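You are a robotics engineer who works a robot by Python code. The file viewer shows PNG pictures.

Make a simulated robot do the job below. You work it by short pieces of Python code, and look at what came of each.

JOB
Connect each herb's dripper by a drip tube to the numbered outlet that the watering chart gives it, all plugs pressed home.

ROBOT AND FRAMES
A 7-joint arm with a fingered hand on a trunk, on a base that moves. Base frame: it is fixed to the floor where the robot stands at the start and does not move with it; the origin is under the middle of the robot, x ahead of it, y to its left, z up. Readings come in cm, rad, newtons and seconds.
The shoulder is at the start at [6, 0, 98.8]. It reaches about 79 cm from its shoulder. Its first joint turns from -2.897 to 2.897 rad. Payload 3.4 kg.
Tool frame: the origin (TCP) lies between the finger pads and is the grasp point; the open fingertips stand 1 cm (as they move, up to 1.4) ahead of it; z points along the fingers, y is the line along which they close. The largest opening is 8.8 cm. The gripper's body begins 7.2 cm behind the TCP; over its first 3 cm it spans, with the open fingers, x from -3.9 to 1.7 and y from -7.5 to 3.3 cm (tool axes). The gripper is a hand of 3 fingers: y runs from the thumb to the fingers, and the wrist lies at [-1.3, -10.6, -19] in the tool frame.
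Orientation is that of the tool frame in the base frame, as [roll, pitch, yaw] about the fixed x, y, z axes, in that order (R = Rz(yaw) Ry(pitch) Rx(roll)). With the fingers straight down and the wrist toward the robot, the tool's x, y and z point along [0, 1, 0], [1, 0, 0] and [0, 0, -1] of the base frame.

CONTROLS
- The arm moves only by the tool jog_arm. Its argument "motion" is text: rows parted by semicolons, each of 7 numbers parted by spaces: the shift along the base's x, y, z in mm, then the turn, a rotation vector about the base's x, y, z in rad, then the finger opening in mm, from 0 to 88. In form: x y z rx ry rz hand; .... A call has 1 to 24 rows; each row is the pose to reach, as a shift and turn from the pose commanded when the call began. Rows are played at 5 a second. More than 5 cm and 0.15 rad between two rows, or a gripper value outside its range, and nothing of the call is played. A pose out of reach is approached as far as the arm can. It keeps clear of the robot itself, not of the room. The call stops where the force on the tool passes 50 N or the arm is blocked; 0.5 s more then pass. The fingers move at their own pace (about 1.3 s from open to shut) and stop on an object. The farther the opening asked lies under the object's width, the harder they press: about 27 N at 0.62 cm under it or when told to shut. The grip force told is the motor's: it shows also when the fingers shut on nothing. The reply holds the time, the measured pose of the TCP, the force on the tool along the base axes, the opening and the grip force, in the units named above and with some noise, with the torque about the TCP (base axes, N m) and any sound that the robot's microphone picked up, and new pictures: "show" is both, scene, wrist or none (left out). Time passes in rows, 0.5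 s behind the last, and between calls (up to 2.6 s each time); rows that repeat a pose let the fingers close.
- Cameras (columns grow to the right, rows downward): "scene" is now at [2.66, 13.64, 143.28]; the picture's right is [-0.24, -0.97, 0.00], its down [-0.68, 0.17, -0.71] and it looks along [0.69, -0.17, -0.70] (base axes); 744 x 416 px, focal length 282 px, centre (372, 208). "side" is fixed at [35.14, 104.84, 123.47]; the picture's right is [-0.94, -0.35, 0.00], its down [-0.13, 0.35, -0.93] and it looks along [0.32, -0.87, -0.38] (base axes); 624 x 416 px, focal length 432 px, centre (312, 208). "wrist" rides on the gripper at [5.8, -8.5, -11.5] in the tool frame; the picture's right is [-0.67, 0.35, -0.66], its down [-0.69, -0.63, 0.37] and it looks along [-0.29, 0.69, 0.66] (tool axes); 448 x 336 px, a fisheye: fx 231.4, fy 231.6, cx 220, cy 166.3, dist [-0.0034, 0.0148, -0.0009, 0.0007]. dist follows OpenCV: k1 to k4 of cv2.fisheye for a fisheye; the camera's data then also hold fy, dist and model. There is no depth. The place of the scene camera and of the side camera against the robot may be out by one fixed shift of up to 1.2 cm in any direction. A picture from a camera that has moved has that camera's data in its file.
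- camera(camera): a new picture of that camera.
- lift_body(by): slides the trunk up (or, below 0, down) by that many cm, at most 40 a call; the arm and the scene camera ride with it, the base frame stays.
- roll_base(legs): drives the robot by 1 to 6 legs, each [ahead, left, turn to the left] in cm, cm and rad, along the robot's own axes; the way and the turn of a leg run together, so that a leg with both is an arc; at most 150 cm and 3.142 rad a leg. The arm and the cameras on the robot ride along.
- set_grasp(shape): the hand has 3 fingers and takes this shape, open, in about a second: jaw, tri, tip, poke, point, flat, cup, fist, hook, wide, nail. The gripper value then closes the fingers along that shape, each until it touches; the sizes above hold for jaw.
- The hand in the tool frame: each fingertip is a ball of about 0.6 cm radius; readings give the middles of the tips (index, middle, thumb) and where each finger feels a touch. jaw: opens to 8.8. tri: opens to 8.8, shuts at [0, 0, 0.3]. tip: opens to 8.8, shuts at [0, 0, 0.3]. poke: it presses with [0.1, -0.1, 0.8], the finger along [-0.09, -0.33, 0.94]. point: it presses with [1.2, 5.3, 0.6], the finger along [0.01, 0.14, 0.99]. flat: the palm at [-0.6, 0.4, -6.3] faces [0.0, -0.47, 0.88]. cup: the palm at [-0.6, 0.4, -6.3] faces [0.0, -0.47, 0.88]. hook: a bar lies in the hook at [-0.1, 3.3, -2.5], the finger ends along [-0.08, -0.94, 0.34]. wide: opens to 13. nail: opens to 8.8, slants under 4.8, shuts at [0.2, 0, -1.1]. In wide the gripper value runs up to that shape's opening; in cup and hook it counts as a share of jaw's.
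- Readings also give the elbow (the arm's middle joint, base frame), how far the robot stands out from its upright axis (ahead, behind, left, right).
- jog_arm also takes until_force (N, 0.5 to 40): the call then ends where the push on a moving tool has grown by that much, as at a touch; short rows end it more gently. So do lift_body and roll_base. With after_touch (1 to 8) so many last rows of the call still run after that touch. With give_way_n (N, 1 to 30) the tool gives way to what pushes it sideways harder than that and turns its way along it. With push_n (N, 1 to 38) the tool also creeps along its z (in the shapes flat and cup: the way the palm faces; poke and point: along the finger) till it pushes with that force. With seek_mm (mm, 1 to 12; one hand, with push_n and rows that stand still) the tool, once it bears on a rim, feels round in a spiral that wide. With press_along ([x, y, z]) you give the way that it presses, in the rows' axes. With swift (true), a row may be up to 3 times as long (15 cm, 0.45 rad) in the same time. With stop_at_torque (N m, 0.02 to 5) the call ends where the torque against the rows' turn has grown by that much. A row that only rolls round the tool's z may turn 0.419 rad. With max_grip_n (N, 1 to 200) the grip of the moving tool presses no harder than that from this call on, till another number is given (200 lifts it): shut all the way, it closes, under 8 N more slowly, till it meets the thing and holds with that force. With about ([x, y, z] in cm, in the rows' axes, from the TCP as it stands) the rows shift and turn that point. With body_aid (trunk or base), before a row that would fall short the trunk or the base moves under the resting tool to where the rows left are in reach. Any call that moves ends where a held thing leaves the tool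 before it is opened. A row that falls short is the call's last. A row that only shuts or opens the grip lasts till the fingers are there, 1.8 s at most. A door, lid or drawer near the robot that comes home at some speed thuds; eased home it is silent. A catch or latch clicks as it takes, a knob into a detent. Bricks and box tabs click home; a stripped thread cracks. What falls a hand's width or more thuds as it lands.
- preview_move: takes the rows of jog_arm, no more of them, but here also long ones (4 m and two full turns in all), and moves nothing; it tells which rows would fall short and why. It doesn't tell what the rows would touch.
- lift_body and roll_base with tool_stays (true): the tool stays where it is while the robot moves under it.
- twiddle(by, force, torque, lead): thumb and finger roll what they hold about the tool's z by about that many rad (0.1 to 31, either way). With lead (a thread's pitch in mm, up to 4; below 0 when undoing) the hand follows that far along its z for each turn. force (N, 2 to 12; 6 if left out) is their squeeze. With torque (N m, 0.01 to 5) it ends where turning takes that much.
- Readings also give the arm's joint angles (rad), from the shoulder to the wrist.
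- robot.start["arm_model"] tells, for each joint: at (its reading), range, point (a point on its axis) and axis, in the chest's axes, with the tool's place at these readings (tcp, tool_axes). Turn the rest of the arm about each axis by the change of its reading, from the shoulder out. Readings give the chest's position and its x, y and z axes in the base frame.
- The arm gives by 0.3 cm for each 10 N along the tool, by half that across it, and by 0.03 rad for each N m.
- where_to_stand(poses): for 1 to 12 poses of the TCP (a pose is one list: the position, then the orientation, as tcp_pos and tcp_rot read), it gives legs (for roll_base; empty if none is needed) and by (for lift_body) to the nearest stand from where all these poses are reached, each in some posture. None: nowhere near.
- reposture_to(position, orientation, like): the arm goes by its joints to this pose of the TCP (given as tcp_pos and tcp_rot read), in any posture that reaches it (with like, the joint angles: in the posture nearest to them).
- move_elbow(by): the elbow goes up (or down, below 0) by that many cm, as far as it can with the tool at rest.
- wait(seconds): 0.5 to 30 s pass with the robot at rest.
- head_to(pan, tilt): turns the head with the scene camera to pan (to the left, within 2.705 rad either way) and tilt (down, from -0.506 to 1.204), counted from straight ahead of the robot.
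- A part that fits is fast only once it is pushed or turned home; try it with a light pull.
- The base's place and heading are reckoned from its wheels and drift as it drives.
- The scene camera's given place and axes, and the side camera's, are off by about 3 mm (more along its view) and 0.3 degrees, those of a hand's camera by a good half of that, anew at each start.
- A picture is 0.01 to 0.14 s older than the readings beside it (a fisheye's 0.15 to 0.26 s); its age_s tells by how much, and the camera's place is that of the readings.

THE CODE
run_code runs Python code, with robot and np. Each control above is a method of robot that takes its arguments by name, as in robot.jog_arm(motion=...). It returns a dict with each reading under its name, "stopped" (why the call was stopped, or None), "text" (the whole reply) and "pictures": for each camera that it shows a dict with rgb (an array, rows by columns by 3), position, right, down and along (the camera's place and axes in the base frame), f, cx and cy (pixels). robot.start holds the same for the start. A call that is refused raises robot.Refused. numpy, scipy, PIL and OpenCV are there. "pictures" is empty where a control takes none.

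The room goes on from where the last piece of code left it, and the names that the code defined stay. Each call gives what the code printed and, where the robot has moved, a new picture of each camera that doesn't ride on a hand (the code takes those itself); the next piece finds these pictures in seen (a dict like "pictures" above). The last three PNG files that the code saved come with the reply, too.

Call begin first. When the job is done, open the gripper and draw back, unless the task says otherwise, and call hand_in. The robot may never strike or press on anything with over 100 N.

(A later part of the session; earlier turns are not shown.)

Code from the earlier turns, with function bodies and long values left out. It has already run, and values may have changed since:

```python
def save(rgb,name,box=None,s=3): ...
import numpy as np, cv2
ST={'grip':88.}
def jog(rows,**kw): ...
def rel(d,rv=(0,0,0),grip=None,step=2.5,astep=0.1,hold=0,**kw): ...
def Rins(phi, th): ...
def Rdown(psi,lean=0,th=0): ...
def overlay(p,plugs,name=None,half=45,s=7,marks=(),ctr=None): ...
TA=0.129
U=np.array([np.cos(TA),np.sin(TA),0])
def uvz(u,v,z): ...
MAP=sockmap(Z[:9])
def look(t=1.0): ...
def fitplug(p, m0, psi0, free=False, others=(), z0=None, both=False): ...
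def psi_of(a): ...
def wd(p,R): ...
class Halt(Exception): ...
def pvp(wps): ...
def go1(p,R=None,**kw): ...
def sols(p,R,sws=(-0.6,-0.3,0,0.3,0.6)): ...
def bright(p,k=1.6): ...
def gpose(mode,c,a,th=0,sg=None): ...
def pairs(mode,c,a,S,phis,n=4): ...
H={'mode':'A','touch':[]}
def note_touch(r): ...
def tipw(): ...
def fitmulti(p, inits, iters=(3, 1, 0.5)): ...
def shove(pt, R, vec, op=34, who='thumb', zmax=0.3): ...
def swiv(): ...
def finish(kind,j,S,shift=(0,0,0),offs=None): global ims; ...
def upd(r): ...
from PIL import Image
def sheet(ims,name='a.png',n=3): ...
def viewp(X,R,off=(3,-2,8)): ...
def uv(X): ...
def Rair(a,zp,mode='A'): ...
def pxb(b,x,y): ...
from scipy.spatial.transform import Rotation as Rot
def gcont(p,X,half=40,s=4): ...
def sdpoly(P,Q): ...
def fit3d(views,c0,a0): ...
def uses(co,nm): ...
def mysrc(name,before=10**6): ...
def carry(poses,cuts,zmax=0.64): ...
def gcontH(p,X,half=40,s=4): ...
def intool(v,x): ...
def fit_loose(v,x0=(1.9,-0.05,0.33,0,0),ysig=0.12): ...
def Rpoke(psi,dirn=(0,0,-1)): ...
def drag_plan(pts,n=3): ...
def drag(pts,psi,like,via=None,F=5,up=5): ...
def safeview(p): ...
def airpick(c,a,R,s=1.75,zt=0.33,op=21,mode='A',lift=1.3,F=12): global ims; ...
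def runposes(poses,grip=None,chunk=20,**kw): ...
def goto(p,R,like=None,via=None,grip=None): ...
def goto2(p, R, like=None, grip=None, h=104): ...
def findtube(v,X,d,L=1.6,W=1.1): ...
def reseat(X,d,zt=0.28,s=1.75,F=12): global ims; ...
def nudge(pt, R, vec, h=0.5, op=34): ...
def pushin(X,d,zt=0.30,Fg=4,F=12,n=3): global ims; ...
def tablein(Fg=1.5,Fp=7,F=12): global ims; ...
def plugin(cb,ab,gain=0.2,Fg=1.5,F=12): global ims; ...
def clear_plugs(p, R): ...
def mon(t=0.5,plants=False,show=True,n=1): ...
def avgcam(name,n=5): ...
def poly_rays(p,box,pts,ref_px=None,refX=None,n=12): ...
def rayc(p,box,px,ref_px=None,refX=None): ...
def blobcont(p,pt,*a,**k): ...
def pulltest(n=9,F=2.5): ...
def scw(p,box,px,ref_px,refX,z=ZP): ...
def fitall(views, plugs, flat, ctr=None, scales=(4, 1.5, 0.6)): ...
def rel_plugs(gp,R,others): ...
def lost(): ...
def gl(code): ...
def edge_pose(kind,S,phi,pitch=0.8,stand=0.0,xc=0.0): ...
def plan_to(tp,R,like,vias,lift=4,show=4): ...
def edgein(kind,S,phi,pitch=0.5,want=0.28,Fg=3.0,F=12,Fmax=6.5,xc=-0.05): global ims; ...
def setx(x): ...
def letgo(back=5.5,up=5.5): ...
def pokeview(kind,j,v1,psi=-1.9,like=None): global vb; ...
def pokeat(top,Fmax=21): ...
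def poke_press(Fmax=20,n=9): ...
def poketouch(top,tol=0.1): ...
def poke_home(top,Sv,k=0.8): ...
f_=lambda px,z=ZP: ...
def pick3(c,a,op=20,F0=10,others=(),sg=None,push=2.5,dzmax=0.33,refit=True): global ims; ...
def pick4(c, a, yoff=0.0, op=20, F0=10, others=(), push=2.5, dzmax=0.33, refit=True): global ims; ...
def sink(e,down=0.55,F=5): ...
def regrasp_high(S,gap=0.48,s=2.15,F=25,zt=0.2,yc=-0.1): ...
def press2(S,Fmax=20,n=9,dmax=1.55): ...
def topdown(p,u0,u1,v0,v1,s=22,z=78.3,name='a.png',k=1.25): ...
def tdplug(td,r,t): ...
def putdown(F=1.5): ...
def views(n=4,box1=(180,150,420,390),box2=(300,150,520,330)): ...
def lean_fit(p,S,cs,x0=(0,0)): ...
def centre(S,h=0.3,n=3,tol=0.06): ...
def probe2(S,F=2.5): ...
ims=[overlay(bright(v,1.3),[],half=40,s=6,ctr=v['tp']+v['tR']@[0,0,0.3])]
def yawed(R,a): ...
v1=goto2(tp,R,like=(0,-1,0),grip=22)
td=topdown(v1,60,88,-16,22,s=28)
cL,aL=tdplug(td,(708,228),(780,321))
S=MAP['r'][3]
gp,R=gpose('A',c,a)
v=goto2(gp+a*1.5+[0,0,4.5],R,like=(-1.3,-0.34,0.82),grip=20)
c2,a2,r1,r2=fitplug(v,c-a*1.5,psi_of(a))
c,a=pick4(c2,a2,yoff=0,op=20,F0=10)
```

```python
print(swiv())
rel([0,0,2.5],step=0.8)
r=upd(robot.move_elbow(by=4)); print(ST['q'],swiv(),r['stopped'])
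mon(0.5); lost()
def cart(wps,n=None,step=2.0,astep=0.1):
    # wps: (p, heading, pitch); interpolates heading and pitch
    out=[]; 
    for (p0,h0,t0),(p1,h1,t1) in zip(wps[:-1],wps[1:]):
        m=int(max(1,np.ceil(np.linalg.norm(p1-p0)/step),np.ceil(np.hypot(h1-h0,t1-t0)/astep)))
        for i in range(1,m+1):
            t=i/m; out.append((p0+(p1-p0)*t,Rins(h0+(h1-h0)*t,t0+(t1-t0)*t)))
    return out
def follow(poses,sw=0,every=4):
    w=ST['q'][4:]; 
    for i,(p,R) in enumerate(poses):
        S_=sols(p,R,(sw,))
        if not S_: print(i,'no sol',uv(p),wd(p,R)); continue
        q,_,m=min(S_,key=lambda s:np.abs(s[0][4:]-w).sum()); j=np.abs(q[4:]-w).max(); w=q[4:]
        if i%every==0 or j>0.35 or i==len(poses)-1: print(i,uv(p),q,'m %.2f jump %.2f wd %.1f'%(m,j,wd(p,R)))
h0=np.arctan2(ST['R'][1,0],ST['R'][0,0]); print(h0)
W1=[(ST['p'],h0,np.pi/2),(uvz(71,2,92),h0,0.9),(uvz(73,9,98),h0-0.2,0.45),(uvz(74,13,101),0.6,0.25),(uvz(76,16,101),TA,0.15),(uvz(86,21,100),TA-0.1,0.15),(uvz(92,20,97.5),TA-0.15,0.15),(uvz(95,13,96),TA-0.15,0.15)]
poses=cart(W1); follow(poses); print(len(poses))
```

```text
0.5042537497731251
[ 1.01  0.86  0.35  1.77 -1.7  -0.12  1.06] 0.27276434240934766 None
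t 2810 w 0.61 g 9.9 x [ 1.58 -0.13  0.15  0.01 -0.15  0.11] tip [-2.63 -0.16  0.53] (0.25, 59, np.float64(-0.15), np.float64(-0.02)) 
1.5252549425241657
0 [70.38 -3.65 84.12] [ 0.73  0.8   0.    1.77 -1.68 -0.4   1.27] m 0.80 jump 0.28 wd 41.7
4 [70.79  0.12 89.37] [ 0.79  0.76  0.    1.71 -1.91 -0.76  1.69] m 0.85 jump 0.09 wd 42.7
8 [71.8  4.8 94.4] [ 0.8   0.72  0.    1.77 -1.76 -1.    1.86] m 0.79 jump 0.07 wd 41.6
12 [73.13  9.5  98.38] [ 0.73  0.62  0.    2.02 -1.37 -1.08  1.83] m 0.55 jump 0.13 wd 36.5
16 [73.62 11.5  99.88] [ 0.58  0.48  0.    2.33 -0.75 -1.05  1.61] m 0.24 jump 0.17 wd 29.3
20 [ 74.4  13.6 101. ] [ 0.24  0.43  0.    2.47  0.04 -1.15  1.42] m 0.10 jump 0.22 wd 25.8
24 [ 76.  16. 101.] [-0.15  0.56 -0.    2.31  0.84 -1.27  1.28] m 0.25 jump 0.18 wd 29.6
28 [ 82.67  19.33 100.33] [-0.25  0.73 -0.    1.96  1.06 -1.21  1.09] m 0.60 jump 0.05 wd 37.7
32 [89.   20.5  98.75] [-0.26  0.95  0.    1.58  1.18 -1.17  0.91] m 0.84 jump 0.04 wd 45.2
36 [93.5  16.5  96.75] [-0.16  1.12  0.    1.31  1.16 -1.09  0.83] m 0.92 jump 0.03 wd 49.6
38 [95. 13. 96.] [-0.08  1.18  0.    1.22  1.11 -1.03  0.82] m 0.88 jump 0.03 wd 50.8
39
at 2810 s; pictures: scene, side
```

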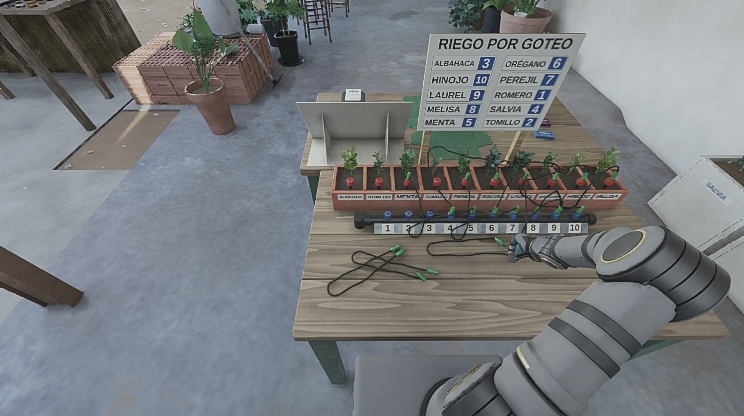

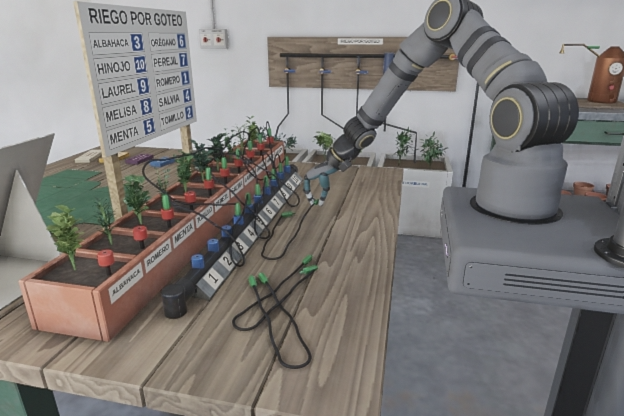

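```python
r=upd(robot.move_elbow(by=2)); look(0.5); print(ST['q'],swiv())
W1=[(ST['p'],h0,np.pi/2),(uvz(71,-6,87),h0,1.35),(uvz(72,-1,93),h0,0.9),(uvz(74,6,98.5),h0-0.2,0.45),(uvz(75.5,10,101),0.6,0.25),(uvz(77,13,101),TA,0.15)]
poses=cart(W1); follow(poses,every=5); print(len(poses)); print(pvp(poses[::3]))
runposes(poses[:13]); mon(0.5); lost(); print(ST['q'],swiv())
runposes(poses[13:]); p=mon(0.5); lost(); print(ST['q'],swiv(),uv(ST['p']))
views(3,(150,100,420,330),(300,130,560,300))
```

```text
[ 0.82  0.82  0.14  1.77 -1.56 -0.23  1.04] 0.103185524416278
0 [70.54 -4.98 84.17] [ 0.74  0.81  0.    1.73 -1.73 -0.39  1.3 ] m 0.84 jump 0.26 wd 42.5
5 [71.6 -3.  90.6] [ 0.83  0.81  0.    1.56 -2.01 -0.83  1.81] m 0.85 jump 0.08 wd 45.5
10 [73.2  3.2 96.3] [ 0.82  0.76  0.    1.67 -1.75 -1.07  1.97] m 0.89 jump 0.08 wd 43.5
15 [74.56  7.5  99.44] [ 0.72  0.59  0.    2.06 -1.16 -1.03  1.81] m 0.50 jump 0.15 wd 35.5
20 [ 75.5  10.  101. ] [ 0.43  0.47  0.    2.36 -0.28 -1.07  1.5 ] m 0.20 jump 0.19 wd 28.4
25 [ 77.  13. 101.] [-0.04  0.57  0.    2.28  0.74 -1.23  1.29] m 0.28 jump 0.19 wd 30.3
26
every row is in reach
t 2816 w 0.55 g 10.0 x [ 1.56 -0.13 -0.01  0.02 -0.07 -0.07] tip [-2.64 -0.18  0.18] (0.32, 64, np.float64(-0.16), np.float64(0.0)) 
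[ 0.91  0.71  0.14  1.8  -1.63 -1.06  1.97] 0.09520004329919406
   ** heard thud 2816.7
{'stopped': 'stopped in row 2: the held thing left the tool; the commanded pose is now the measured one', 'tcp_pos': [72.71, 15.14, 98.76], 'tcp_rot': [3.134, -1.127, 1.319], 'wrist_force': [0.5, 0.5, 0.6], 'moment': [0.01, -0.01, 0.05], 'width': 0.0, 'grip_force': 4.4, 'joint angles': [0.911, 0.712, 0.147, 1.806, -1.623, -1.052, 1.967]} {"joints allow a turn about the tool's z of": [0.698, -1.745], 'heard': 'thud', 'stopped in row 2': 'the held thing left the tool; the commanded pose is now the measured one', 'mean force': [0.5, 0.5, 0.6]}
Traceback (most recent call last):
  File "code421", line 5, in <module>
    runposes(poses[13:]); p=mon(0.5); lost(); print(ST['q'],swiv(),uv(ST['p']))
    ~~~~~~~~^^^^^^^^^^^^
  File "code179", line 10, in runposes
    return _runposes(out,grip,chunk,**kw)
Halt: stopped in row 2: the held thing left the tool; the commanded pose is now the measured one
at 2817 s; pictures: scene, side
```

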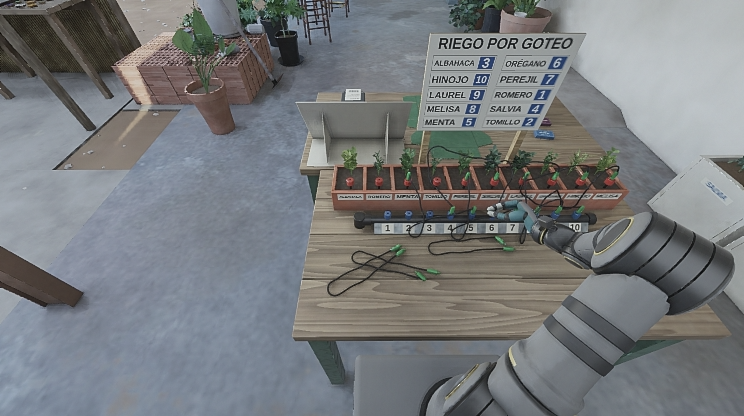

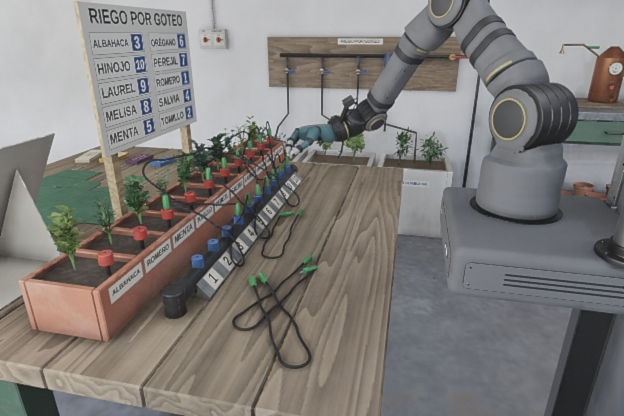

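```python
jog([[0,0,0,0,0,0,22]]*2)
R=Rdown(-1.7,0.1); tp=uvz(72,-7,91)
v1=goto2(tp,R,like=(-1.5,-0.4,1.0),grip=22)
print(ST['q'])
td=topdown(v1,64,88,-16,18,s=30)
save(bright(v1,1.3)['rgb'],'b.png',None,2)
print(mysrc('_mon')); print(mysrc('lost')); print(mysrc('hand_pose'))
```

```text
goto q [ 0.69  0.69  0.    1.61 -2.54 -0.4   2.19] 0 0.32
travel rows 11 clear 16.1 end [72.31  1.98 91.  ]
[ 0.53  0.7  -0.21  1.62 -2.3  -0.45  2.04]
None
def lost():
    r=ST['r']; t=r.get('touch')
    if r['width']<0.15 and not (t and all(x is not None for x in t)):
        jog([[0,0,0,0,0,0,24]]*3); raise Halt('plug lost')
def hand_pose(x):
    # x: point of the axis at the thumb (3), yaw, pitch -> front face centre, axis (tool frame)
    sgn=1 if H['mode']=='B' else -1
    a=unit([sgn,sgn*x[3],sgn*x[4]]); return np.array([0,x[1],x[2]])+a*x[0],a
at 2823 s; pictures: scene, side, a.png, b.png
```

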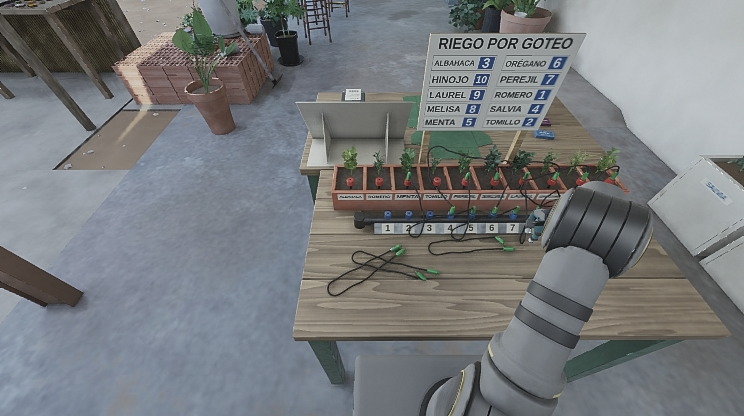

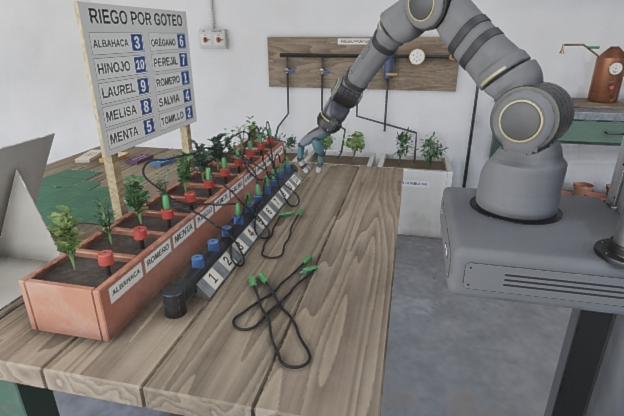

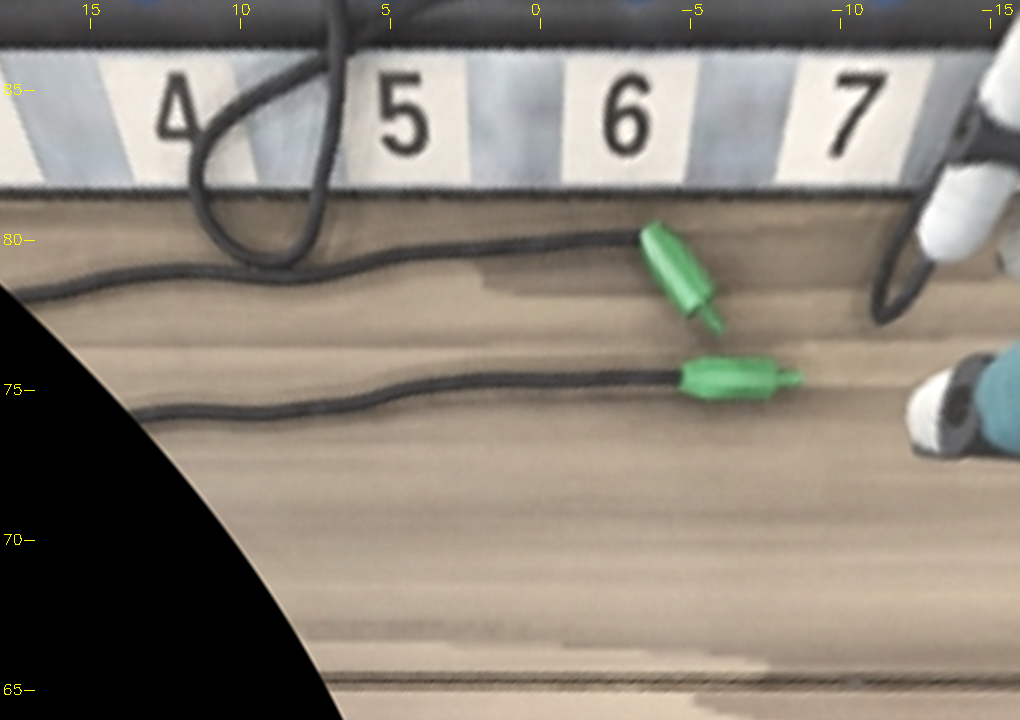

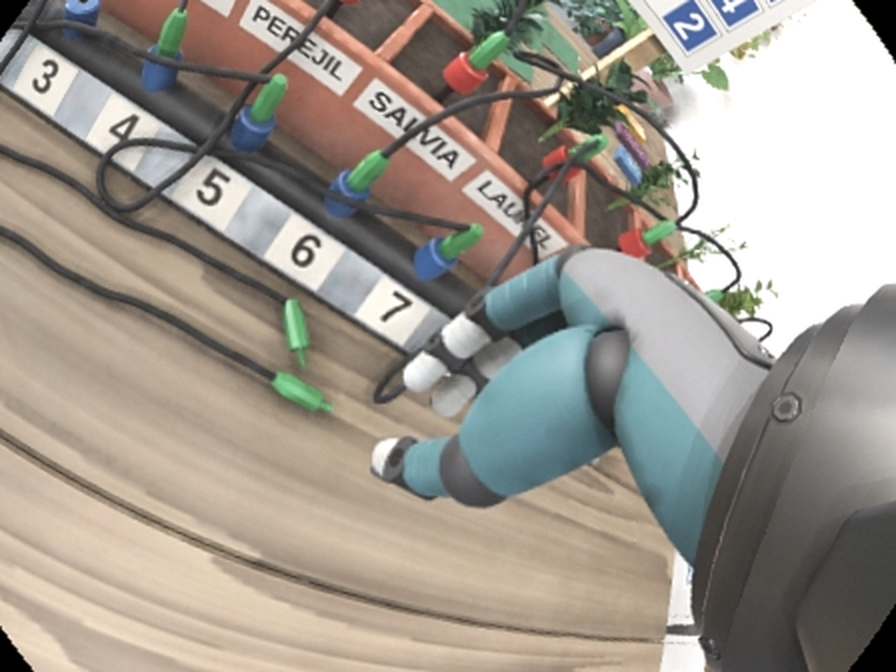

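```python
for n in ['drag_plan','drag','Rpoke','shove','nudge','pokeview','poketouch','poke_home']:
    try: print(mysrc(n))
    except Exception as e: print(n,'ERR',e)
c,a=tdplug(td,(682,377),(803,379)); cL,aL=tdplug(td,(650,228),(722,332))
(c,a),(cL,aL)=fitmulti(v1,[(c,a),(cL,aL)]); print(uv(c),psi_of(a),uv(cL),psi_of(aL))
```

```text
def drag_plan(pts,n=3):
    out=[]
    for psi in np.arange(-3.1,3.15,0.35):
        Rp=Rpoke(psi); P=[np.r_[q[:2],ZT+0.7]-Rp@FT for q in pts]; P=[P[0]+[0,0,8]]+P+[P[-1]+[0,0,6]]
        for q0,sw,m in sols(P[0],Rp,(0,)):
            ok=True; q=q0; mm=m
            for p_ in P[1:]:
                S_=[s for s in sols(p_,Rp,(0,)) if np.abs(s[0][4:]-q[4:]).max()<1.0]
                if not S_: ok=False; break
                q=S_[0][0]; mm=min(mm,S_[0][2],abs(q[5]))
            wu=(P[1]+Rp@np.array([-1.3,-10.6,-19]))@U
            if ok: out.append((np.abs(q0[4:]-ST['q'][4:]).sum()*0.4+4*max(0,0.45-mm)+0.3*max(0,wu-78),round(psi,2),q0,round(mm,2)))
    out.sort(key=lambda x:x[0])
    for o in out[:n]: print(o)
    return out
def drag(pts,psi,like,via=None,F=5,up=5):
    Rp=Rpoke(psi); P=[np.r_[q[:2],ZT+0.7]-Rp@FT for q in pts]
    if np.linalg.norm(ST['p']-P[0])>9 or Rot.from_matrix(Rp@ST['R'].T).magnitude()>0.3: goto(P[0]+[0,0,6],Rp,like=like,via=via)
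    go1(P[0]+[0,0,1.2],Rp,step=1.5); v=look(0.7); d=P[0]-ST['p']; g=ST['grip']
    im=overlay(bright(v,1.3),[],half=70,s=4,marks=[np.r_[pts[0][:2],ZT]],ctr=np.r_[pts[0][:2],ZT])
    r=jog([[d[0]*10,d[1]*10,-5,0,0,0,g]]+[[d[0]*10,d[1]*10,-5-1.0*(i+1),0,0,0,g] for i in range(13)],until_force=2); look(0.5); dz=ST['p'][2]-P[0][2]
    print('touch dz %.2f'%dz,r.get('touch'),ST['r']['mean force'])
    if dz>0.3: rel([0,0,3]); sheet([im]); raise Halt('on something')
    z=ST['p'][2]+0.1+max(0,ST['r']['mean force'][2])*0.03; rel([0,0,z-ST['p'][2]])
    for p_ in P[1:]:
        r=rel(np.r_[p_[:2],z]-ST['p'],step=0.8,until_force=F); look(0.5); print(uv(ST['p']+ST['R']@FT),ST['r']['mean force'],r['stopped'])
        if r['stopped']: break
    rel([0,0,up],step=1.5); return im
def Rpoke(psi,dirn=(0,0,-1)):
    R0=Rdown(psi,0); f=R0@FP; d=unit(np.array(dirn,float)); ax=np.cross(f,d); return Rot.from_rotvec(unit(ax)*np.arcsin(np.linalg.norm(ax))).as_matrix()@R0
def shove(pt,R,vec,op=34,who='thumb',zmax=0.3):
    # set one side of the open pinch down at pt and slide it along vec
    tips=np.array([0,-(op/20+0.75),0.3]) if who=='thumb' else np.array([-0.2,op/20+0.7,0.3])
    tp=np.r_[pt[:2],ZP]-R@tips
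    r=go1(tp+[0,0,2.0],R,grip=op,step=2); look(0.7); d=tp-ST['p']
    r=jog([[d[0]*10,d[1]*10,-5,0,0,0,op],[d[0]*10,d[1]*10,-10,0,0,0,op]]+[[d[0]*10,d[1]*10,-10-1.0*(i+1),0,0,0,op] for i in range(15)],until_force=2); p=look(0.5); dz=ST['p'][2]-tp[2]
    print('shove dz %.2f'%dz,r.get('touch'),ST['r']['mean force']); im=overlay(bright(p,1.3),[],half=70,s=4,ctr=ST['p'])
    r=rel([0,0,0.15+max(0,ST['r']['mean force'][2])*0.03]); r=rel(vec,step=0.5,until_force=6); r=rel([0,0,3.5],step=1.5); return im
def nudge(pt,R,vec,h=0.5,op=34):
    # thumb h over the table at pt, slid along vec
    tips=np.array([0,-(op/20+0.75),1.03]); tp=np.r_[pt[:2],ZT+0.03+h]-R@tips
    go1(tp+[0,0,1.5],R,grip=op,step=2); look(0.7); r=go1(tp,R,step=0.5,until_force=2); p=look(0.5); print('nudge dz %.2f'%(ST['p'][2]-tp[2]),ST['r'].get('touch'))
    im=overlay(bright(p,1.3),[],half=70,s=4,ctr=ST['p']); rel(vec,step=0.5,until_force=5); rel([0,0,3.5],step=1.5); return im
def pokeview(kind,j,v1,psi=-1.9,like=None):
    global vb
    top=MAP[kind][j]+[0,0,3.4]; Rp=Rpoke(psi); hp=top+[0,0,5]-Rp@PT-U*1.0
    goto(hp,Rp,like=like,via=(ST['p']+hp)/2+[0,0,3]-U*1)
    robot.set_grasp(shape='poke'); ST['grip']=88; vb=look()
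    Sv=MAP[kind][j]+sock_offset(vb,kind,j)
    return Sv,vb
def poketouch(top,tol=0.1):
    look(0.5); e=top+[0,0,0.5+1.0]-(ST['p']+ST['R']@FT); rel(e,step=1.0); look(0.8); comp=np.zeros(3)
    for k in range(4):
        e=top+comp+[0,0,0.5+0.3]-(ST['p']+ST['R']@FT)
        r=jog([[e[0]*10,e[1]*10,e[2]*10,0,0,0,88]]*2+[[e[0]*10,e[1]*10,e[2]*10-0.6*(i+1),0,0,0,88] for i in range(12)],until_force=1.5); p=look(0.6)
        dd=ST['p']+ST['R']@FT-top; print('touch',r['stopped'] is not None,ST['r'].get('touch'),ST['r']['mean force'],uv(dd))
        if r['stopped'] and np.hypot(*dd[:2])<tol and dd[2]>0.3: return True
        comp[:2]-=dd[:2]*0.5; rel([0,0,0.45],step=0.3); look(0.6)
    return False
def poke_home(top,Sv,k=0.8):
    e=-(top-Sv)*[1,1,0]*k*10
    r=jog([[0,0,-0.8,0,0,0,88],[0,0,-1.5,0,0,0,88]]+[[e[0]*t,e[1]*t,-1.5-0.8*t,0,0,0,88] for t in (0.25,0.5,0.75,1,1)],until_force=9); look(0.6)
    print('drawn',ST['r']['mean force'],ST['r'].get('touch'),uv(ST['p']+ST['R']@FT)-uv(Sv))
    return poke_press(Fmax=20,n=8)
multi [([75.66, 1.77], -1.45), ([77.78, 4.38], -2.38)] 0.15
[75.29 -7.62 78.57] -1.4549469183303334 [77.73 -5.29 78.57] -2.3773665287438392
at 2823 s; pictures: none, as the robot has not moved
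```

```python
R=Rdown(-1.45,0)
go1(uvz(74.5,-2.5,85),R,grip=34); print(ST['q'])
im=shove(uvz(76.8,-2.5,0),R,-U*4.5,op=34,who='fingers')
go1(uvz(72,-8,88),Rdown(-1.7,0.1),grip=22); v1=look(0.7)
td=topdown(v1,64,88,-16,18,s=30)
Image.fromarray(im).save('b.png') if isinstance(im,np.ndarray) else im.save('b.png')
```

```text
[ 0.8   0.85  0.21  1.64 -2.12 -0.29  1.5 ]
shove dz 0.07 [None, [-0.62, 2.16, 0.92], None] [-0.4, 0.14, 0.48]
at 2836 s; pictures: scene, side, a.png, b.png
```

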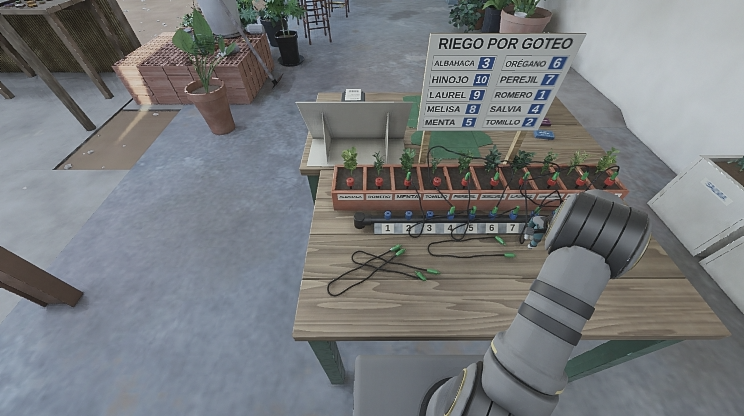

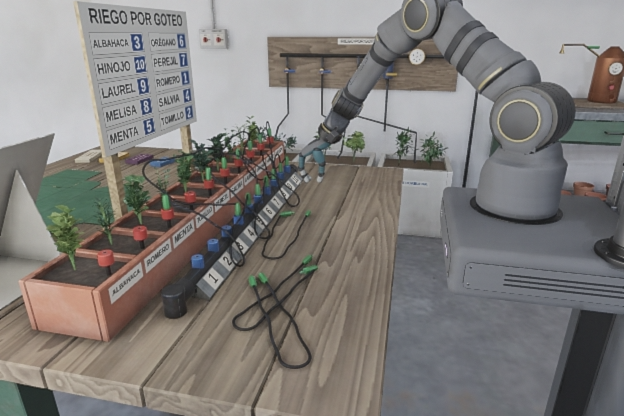

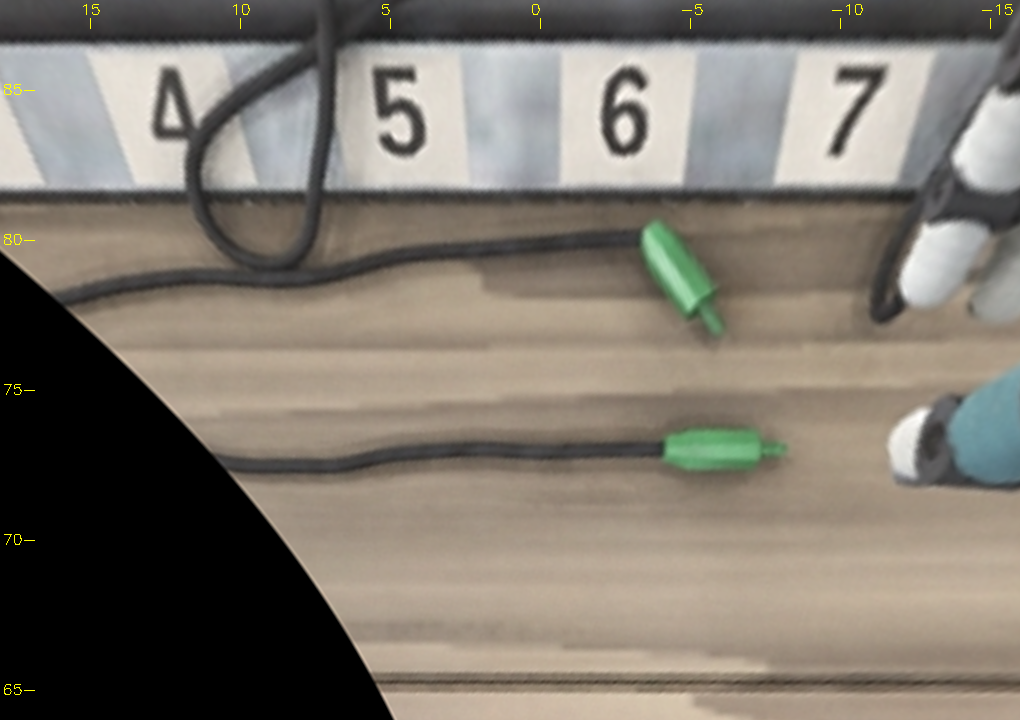

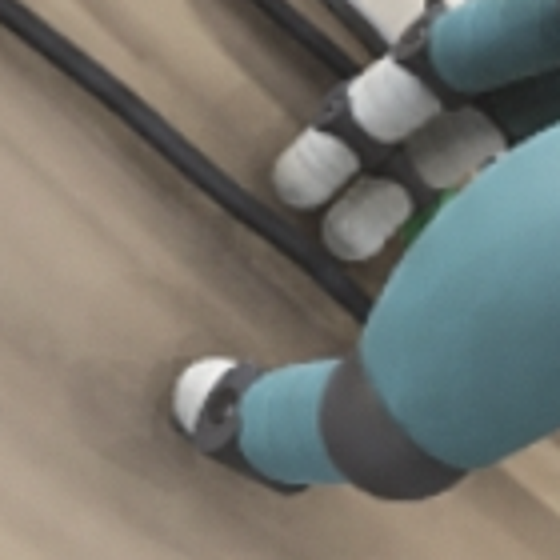

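```python
c,a=tdplug(td,(665,449),(787,450)); (c,a),(cL,aL)=fitmulti(v1,[(c,a),(cL,aL)])
gp,R=gpose('A',c,a)
go1(gp+a*1.5+[0,0,4.5],R,grip=20); v=look(0.7); print(ST['q'])
(c2,a2),(cL,aL)=fitmulti(v,[(c,a),(cL,aL)])
c,a=pick4(c2,a2,yoff=0,op=20,F0=10,others=[(cL,aL)])
for i in range(3): mon(2.0,n=2,show=True); print(ST['r'].get('touch'))
print(ST['q'],swiv())
sheet(ims)
```

```text
multi [([73.27, 2.03], -1.44), ([77.75, 4.38], -2.39)] 0.12
[ 0.87  0.94  0.17  1.52 -2.17 -0.38  1.47]
multi [([73.33, 2.11], -1.48), ([77.79, 4.47], -2.39)] 0.13
multi [([73.35, 2.01], -1.48), ([77.8, 4.43], -2.4)] 0.15
down dz 0.15 tool [-1.55 -0.03  0.45] [0.2, 0.3, 0.56] None [None, None, [0.31, -1.9, 1.01]]
shut 0.75 10.3 [[0.53, 0.39, 0.46], [-0.92, 0.46, 0.31], [0.04, -0.95, 0.12]] None
t 2849 w 0.78 g 10.0 x [ 1.59 -0.16  0.1  -0.   -0.12 -0.02] tip [-2.66 -0.15  0.41] (0.11, 56, np.float64(-0.2), np.float64(-0.1)) 
t 2850 w 0.78 g 9.4 x [ 1.6  -0.16  0.11 -0.01 -0.12 -0.03] tip [-2.66 -0.13  0.43] (0.13, 55, np.float64(-0.18), np.float64(-0.06)) 
t 2852 w 0.78 g 10.1 x [ 1.6  -0.16  0.09 -0.02 -0.13 -0.02] tip [-2.66 -0.11  0.43] (0.16, 55, np.float64(-0.19), np.float64(-0.07)) 
[[0.44, 0.4, 0.2], [-0.9, 0.53, 0.32], [-0.02, -0.81, 0.07]]
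t 2855 w 0.62 g 9.6 x [ 1.61 -0.16  0.11 -0.02 -0.15 -0.09] tip [-2.66 -0.12  0.51] (0.16, 58, np.float64(-0.18), np.float64(-0.06)) 
[[0.46, 0.51, 0.21], [-1.02, 0.49, 0.32], [0.0, -0.8, 0.14]]
t 2857 w 0.81 g 9.6 x [ 1.65 -0.14  0.1  -0.02 -0.18 -0.19] tip [-2.69 -0.09  0.59] (0.12, 59, np.float64(-0.16), np.float64(-0.05)) 
[[0.62, 0.39, 0.17], [-0.93, 0.5, 0.27], [0.0, -0.74, 0.11]]
[ 0.92  1.    0.27  1.55 -2.06 -0.25  1.33] 0.23593080819213902
at 2857 s; pictures: scene, side, a.png
```

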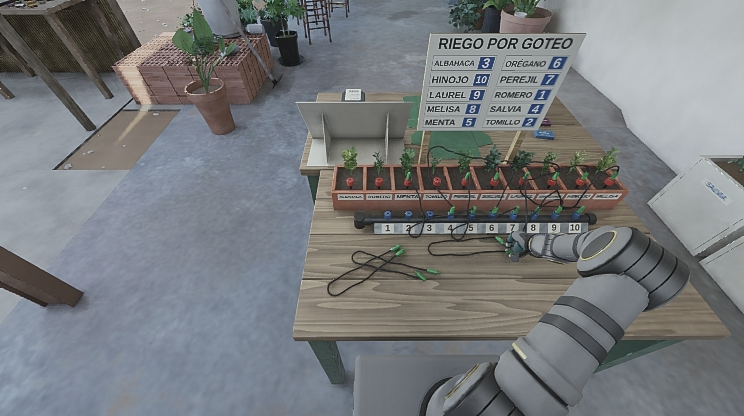

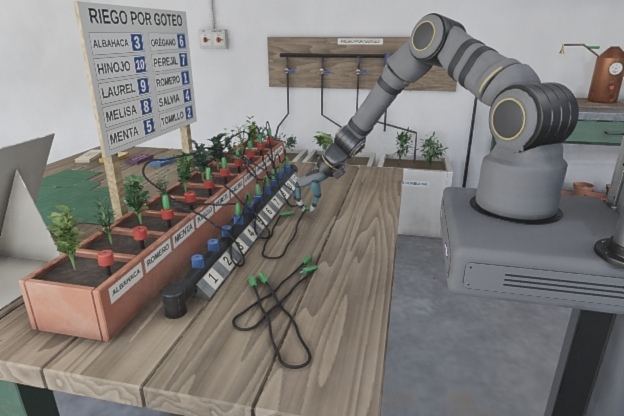

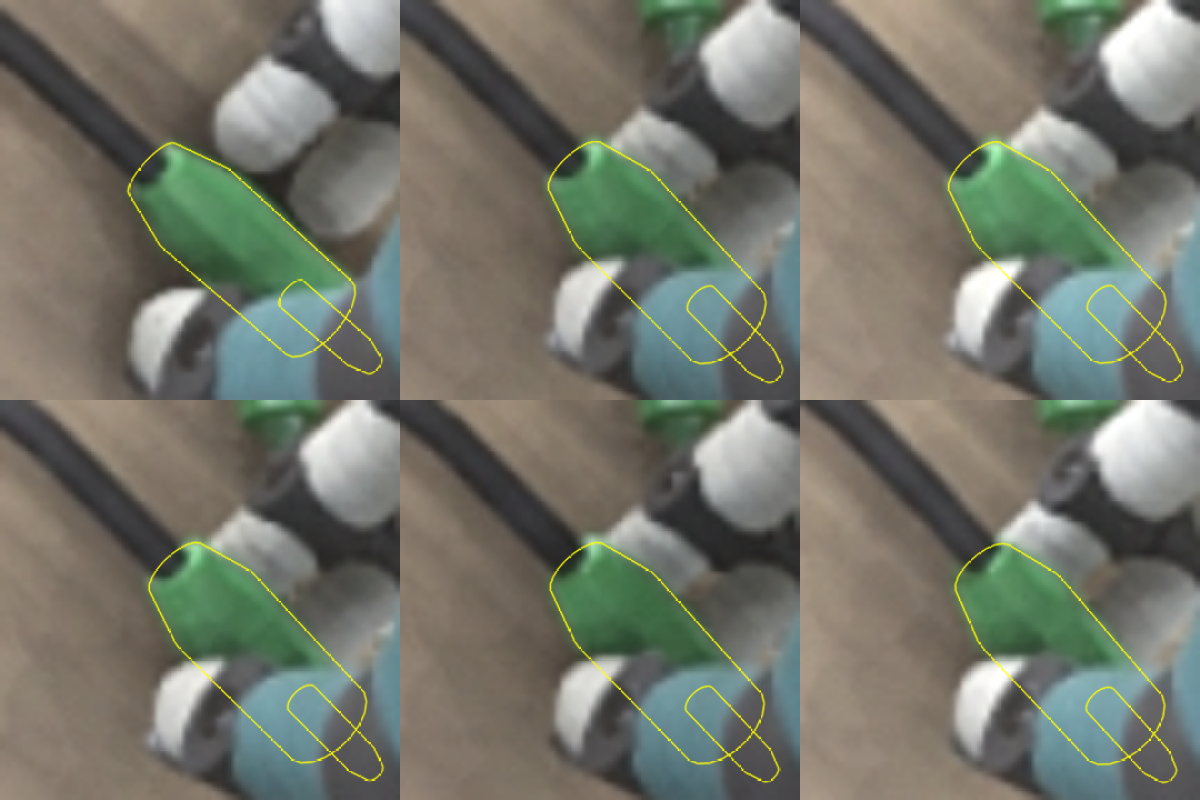

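```python
def pick5(c,a,yoff=0.0,op=20,F0=10,others=(),dzmax=0.33,up=0.0,refit=True):
    # as pick4, but shuts at the touching height (+up) without pushing down
    global ims
    gp,R=gpose('A',c,a); c0,a0=c.copy(),a.copy()
    go1(gp+R[:,1]*yoff+[0,0,1.3],R,grip=op,step=1.5); p=look()
    if refit:
        c1,a1=fitmulti(p,[(c,a)]+list(others),iters=(2,1,0.5))[0]; e=c1-c0
        if np.linalg.norm(e)>0.6 or abs(psi_of(a1)-psi_of(a0))>0.15: ims=[overlay(bright(p,1.3),[(c1,a1)],half=50,s=6)]; sheet(ims,n=1); raise Halt('refit differs')
        c=c0+(e-a0*(e@a0)*0.5)*0.7
    gp,R=gpose('A',c,a); d=gp+R[:,1]*yoff-ST['p']; rv=Rot.from_matrix(R@ST['R'].T).as_rotvec()
    r=jog([[d[0]*10,d[1]*10,-2,*rv,op]]*2+[[d[0]*10,d[1]*10,-2-0.8*(i+1),*rv,op] for i in range(21)],until_force=2.5); t1=r.get('touch')
    p=look(0.5); dz=ST['p'][2]-gp[2]; t2=ST['r'].get('touch')
    ont=lambda: any(x is not None and x[2]>0.85 for t in (t1,t2) if t for x in t)
    if not ont() or dz>dzmax:
        r=jog([[0,0,0,0,0,0,op]]*4,push_n=2.5); t1=r.get('touch'); p=look(0.5); dz=ST['p'][2]-gp[2]; t2=ST['r'].get('touch')
    c_t=(c-p['tp'])@p['tR']; print('down dz %.2f'%dz,'tool',c_t,ST['r']['mean force'],t1,t2); ims=[overlay(bright(p,1.4),[(c,a)],half=36,s=5,ctr=p['tp']+p['tR']@[0.6,0,0.3])]
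    if dz>dzmax or not ont(): sheet(ims,n=1); raise Halt('fingers stand on something')
    if abs(c_t[1])>0.25:
        e=R[:,1]*(c_t[1]+0.05)*10; jog([[0,0,0.5,0,0,0,op],[e[0]/2,e[1]/2,0.5,0,0,0,op],[e[0],e[1],0.5,0,0,0,op],[e[0],e[1],0,0,0,0,op]]); p=look(0.5); c_t=(c-p['tp'])@p['tR']; print('slid',c_t,ST['r']['mean force'],ST['r'].get('touch'))
    r=jog([[0,0,up*10,0,0,0,op]]*2+[[0,0,up*10,0,0,0,0]]*3,max_grip_n=F0); print('shut',r['width'],r['grip_force'],r.get('touch'),r['stopped'],'dz %.2f'%(ST['p'][2]-gp[2]))
    if r['width']>1.3: sheet(ims,n=1); raise Halt('did not shut')
    H.update(mode='A',touch=[],x=np.array([abs(c_t[0]),-0.12,0.4,0.04,0.0]),snap=False)
    mon(0.5,n=2)
    r=rel([0,0,1.4],step=0.6); note_touch(r); mon(0.5); lost(); mon(0.5,n=2)
    return c,a
p=putdown()
(c2,a2),(cL,aL)=fitmulti(p,[(c,a),(cL,aL)])
c,a=pick5(c2,a2,others=[(cL,aL)])
for i in range(2): mon(2.0,n=2,show=True); print(ST['r'].get('touch'))
sheet(ims)
```

```text
put True 78.98844157835684 [0.24, -0.13, 1.01]
multi [([73.45, 1.91], -1.5), ([77.81, 4.37], -2.4)] 0.1
multi [([73.41, 1.92], -1.5), ([77.76, 4.37], -2.4)] 0.13
down dz 0.14 tool [-1.6   0.05  0.44] [0.24, 0.19, 0.02] None [None, None, [0.33, -2.01, 1.04]]
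shut 0.89 9.5 [[0.48, 0.62, 0.16], [-0.85, 0.6, 0.29], [-0.02, -0.58, 0.34]] None dz 0.08
t 2875 w 0.79 g 10.0 x [ 1.53 -0.05  0.21  0.08 -0.1   0.19] tip [-2.58 -0.27  0.48] (0.23, 59, np.float64(-0.08), np.float64(0.08)) 
t 2876 w 0.78 g 10.3 x [ 1.54 -0.06  0.23  0.07 -0.14  0.14] tip [-2.59 -0.24  0.58] (0.21, 59, np.float64(-0.08), np.float64(0.07)) 
t 2877 w 0.78 g 10.0 x [ 1.53 -0.06  0.24  0.08 -0.14  0.15] tip [-2.57 -0.26  0.61] (0.21, 58, np.float64(-0.07), np.float64(0.09)) 
t 2880 w 0.79 g 9.7 x [ 1.53 -0.06  0.23  0.06 -0.13  0.04] tip [-2.59 -0.23  0.56] (0.21, 58, np.float64(-0.07), np.float64(0.07)) 
[[0.58, 0.56, 0.22], [-0.95, 0.5, 0.38], [0.04, -0.7, 0.27]]
t 2882 w 0.90 g 10.5 x [ 1.5  -0.06  0.24  0.06 -0.11  0.15] tip [-2.56 -0.22  0.52] (0.18, 60, np.float64(-0.07), np.float64(0.07)) 
[[0.56, 0.54, 0.27], [-0.9, 0.5, 0.21], [-0.03, -0.69, 0.3]]
at 2882 s; pictures: scene, side, a.png
```

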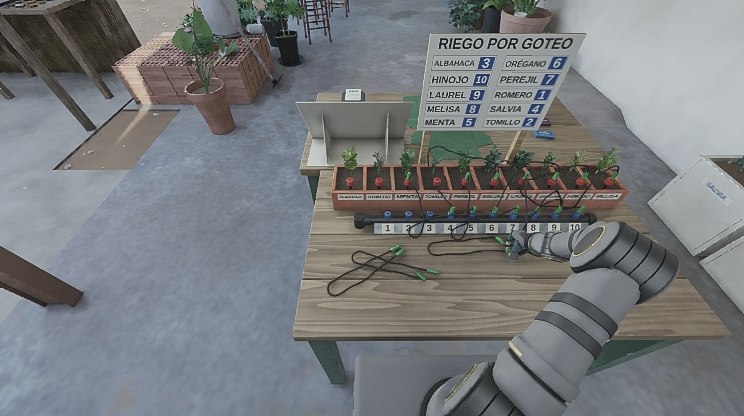

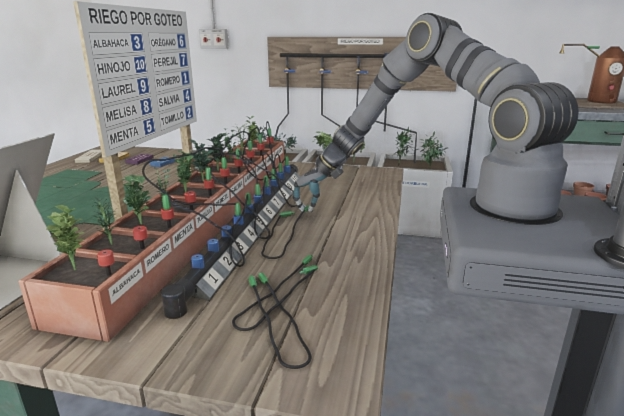

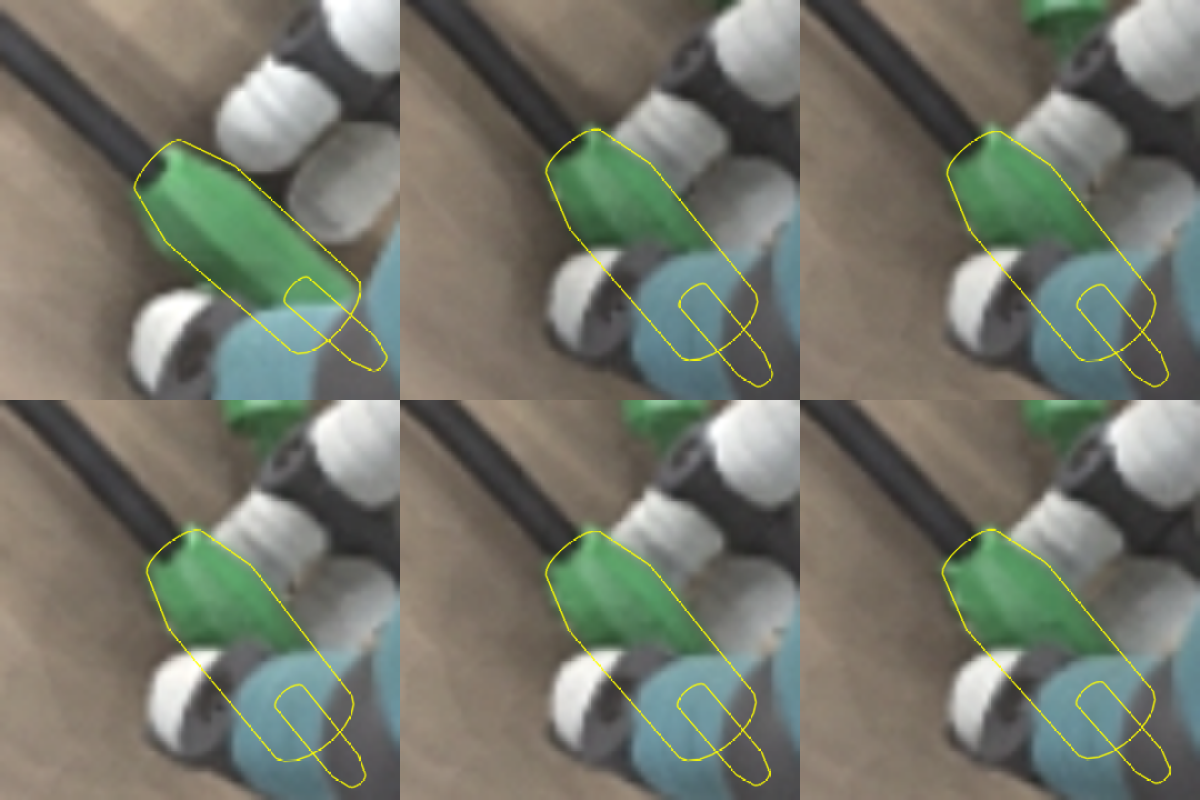

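```python
rel([0,0,2],step=0.8)
r=upd(robot.move_elbow(by=3)); look(0.5); print(ST['q'],swiv())
h0=np.arctan2(ST['R'][1,0],ST['R'][0,0])
W1=[(ST['p'],h0,np.pi/2),(uvz(73,-5,87),h0,1.3),(uvz(73,-1,93),h0,0.9),(uvz(74,6,98.5),h0-0.25,0.45),(uvz(75.5,10,101),0.6,0.25),(uvz(77,13,101),TA,0.15)]
poses=cart(W1); print(len(poses)); print(pvp(poses[::3]))
def carry2(poses,cuts):
    i0=0
    for i in list(cuts)+[len(poses)]:
        runposes(poses[i0:i]); i0=i; mon(0.5); lost(); t=ST['r'].get('touch'); print('    ',t,uv(ST['p']))
        zs=[x[2] for x in (t or []) if x is not None]
        if i<len(poses) and (not 0.1<H['x'][2]<0.64 or abs(H['x'][4])>0.3 or ST['r']['width']<0.6): sheet(ims); raise Halt('creeping at %d'%i)
ims=[]
carry2(poses,[4,9,15])
print(ST['q'],swiv())
views(3,(150,100,420,330),(300,130,560,300))
```

```text
[ 0.83  0.93  0.17  1.57 -2.02 -0.3   1.4 ] 0.13780379612990093
27
every row is in reach
t 2886 w 0.78 g 10.5 x [ 1.53 -0.06  0.26  0.06 -0.06  0.14] tip [-2.6  -0.22  0.42] (0.21, 60, np.float64(-0.07), np.float64(0.07)) 
     [[0.47, 0.57, 0.21], [-0.86, 0.48, 0.17], [0.0, -0.69, 0.32]] [73.01 -3.9  88.48]
t 2889 w 0.78 g 9.6 x [ 1.51 -0.06  0.27  0.07 -0.05  0.23] tip [-2.58 -0.23  0.41] (0.18, 59, np.float64(-0.07), np.float64(0.07)) 
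     [[0.48, 0.63, 0.2], [-0.92, 0.51, 0.26], [-0.06, -0.7, 0.25]] [73.22  1.25 95.06]
t 2891 w 0.78 g 10.1 x [ 1.5  -0.07  0.26  0.06 -0.02  0.14] tip [-2.57 -0.22  0.31] (0.26, 62, np.float64(-0.08), np.float64(0.06)) 
     [[0.51, 0.61, 0.3], [-0.93, 0.56, 0.31], [-0.01, -0.8, 0.29]] [74.41  7.03 98.88]
t 2894 w 0.77 g 10.5 x [ 1.46 -0.05  0.31  0.04  0.1  -0.04] tip [-2.52 -0.17  0.06] (0.25, 63, np.float64(-0.06), np.float64(0.05)) 
     [[0.48, 0.62, 0.3], [-0.91, 0.57, 0.26], [-0.05, -0.62, 0.26]] [ 77.09  13.   101.17]
[ 0.57  0.67  0.61  2.29  0.6  -1.42  1.02] 0.3830605301783765
at 2894 s; pictures: scene, side, a.png, b.png, c.png
```

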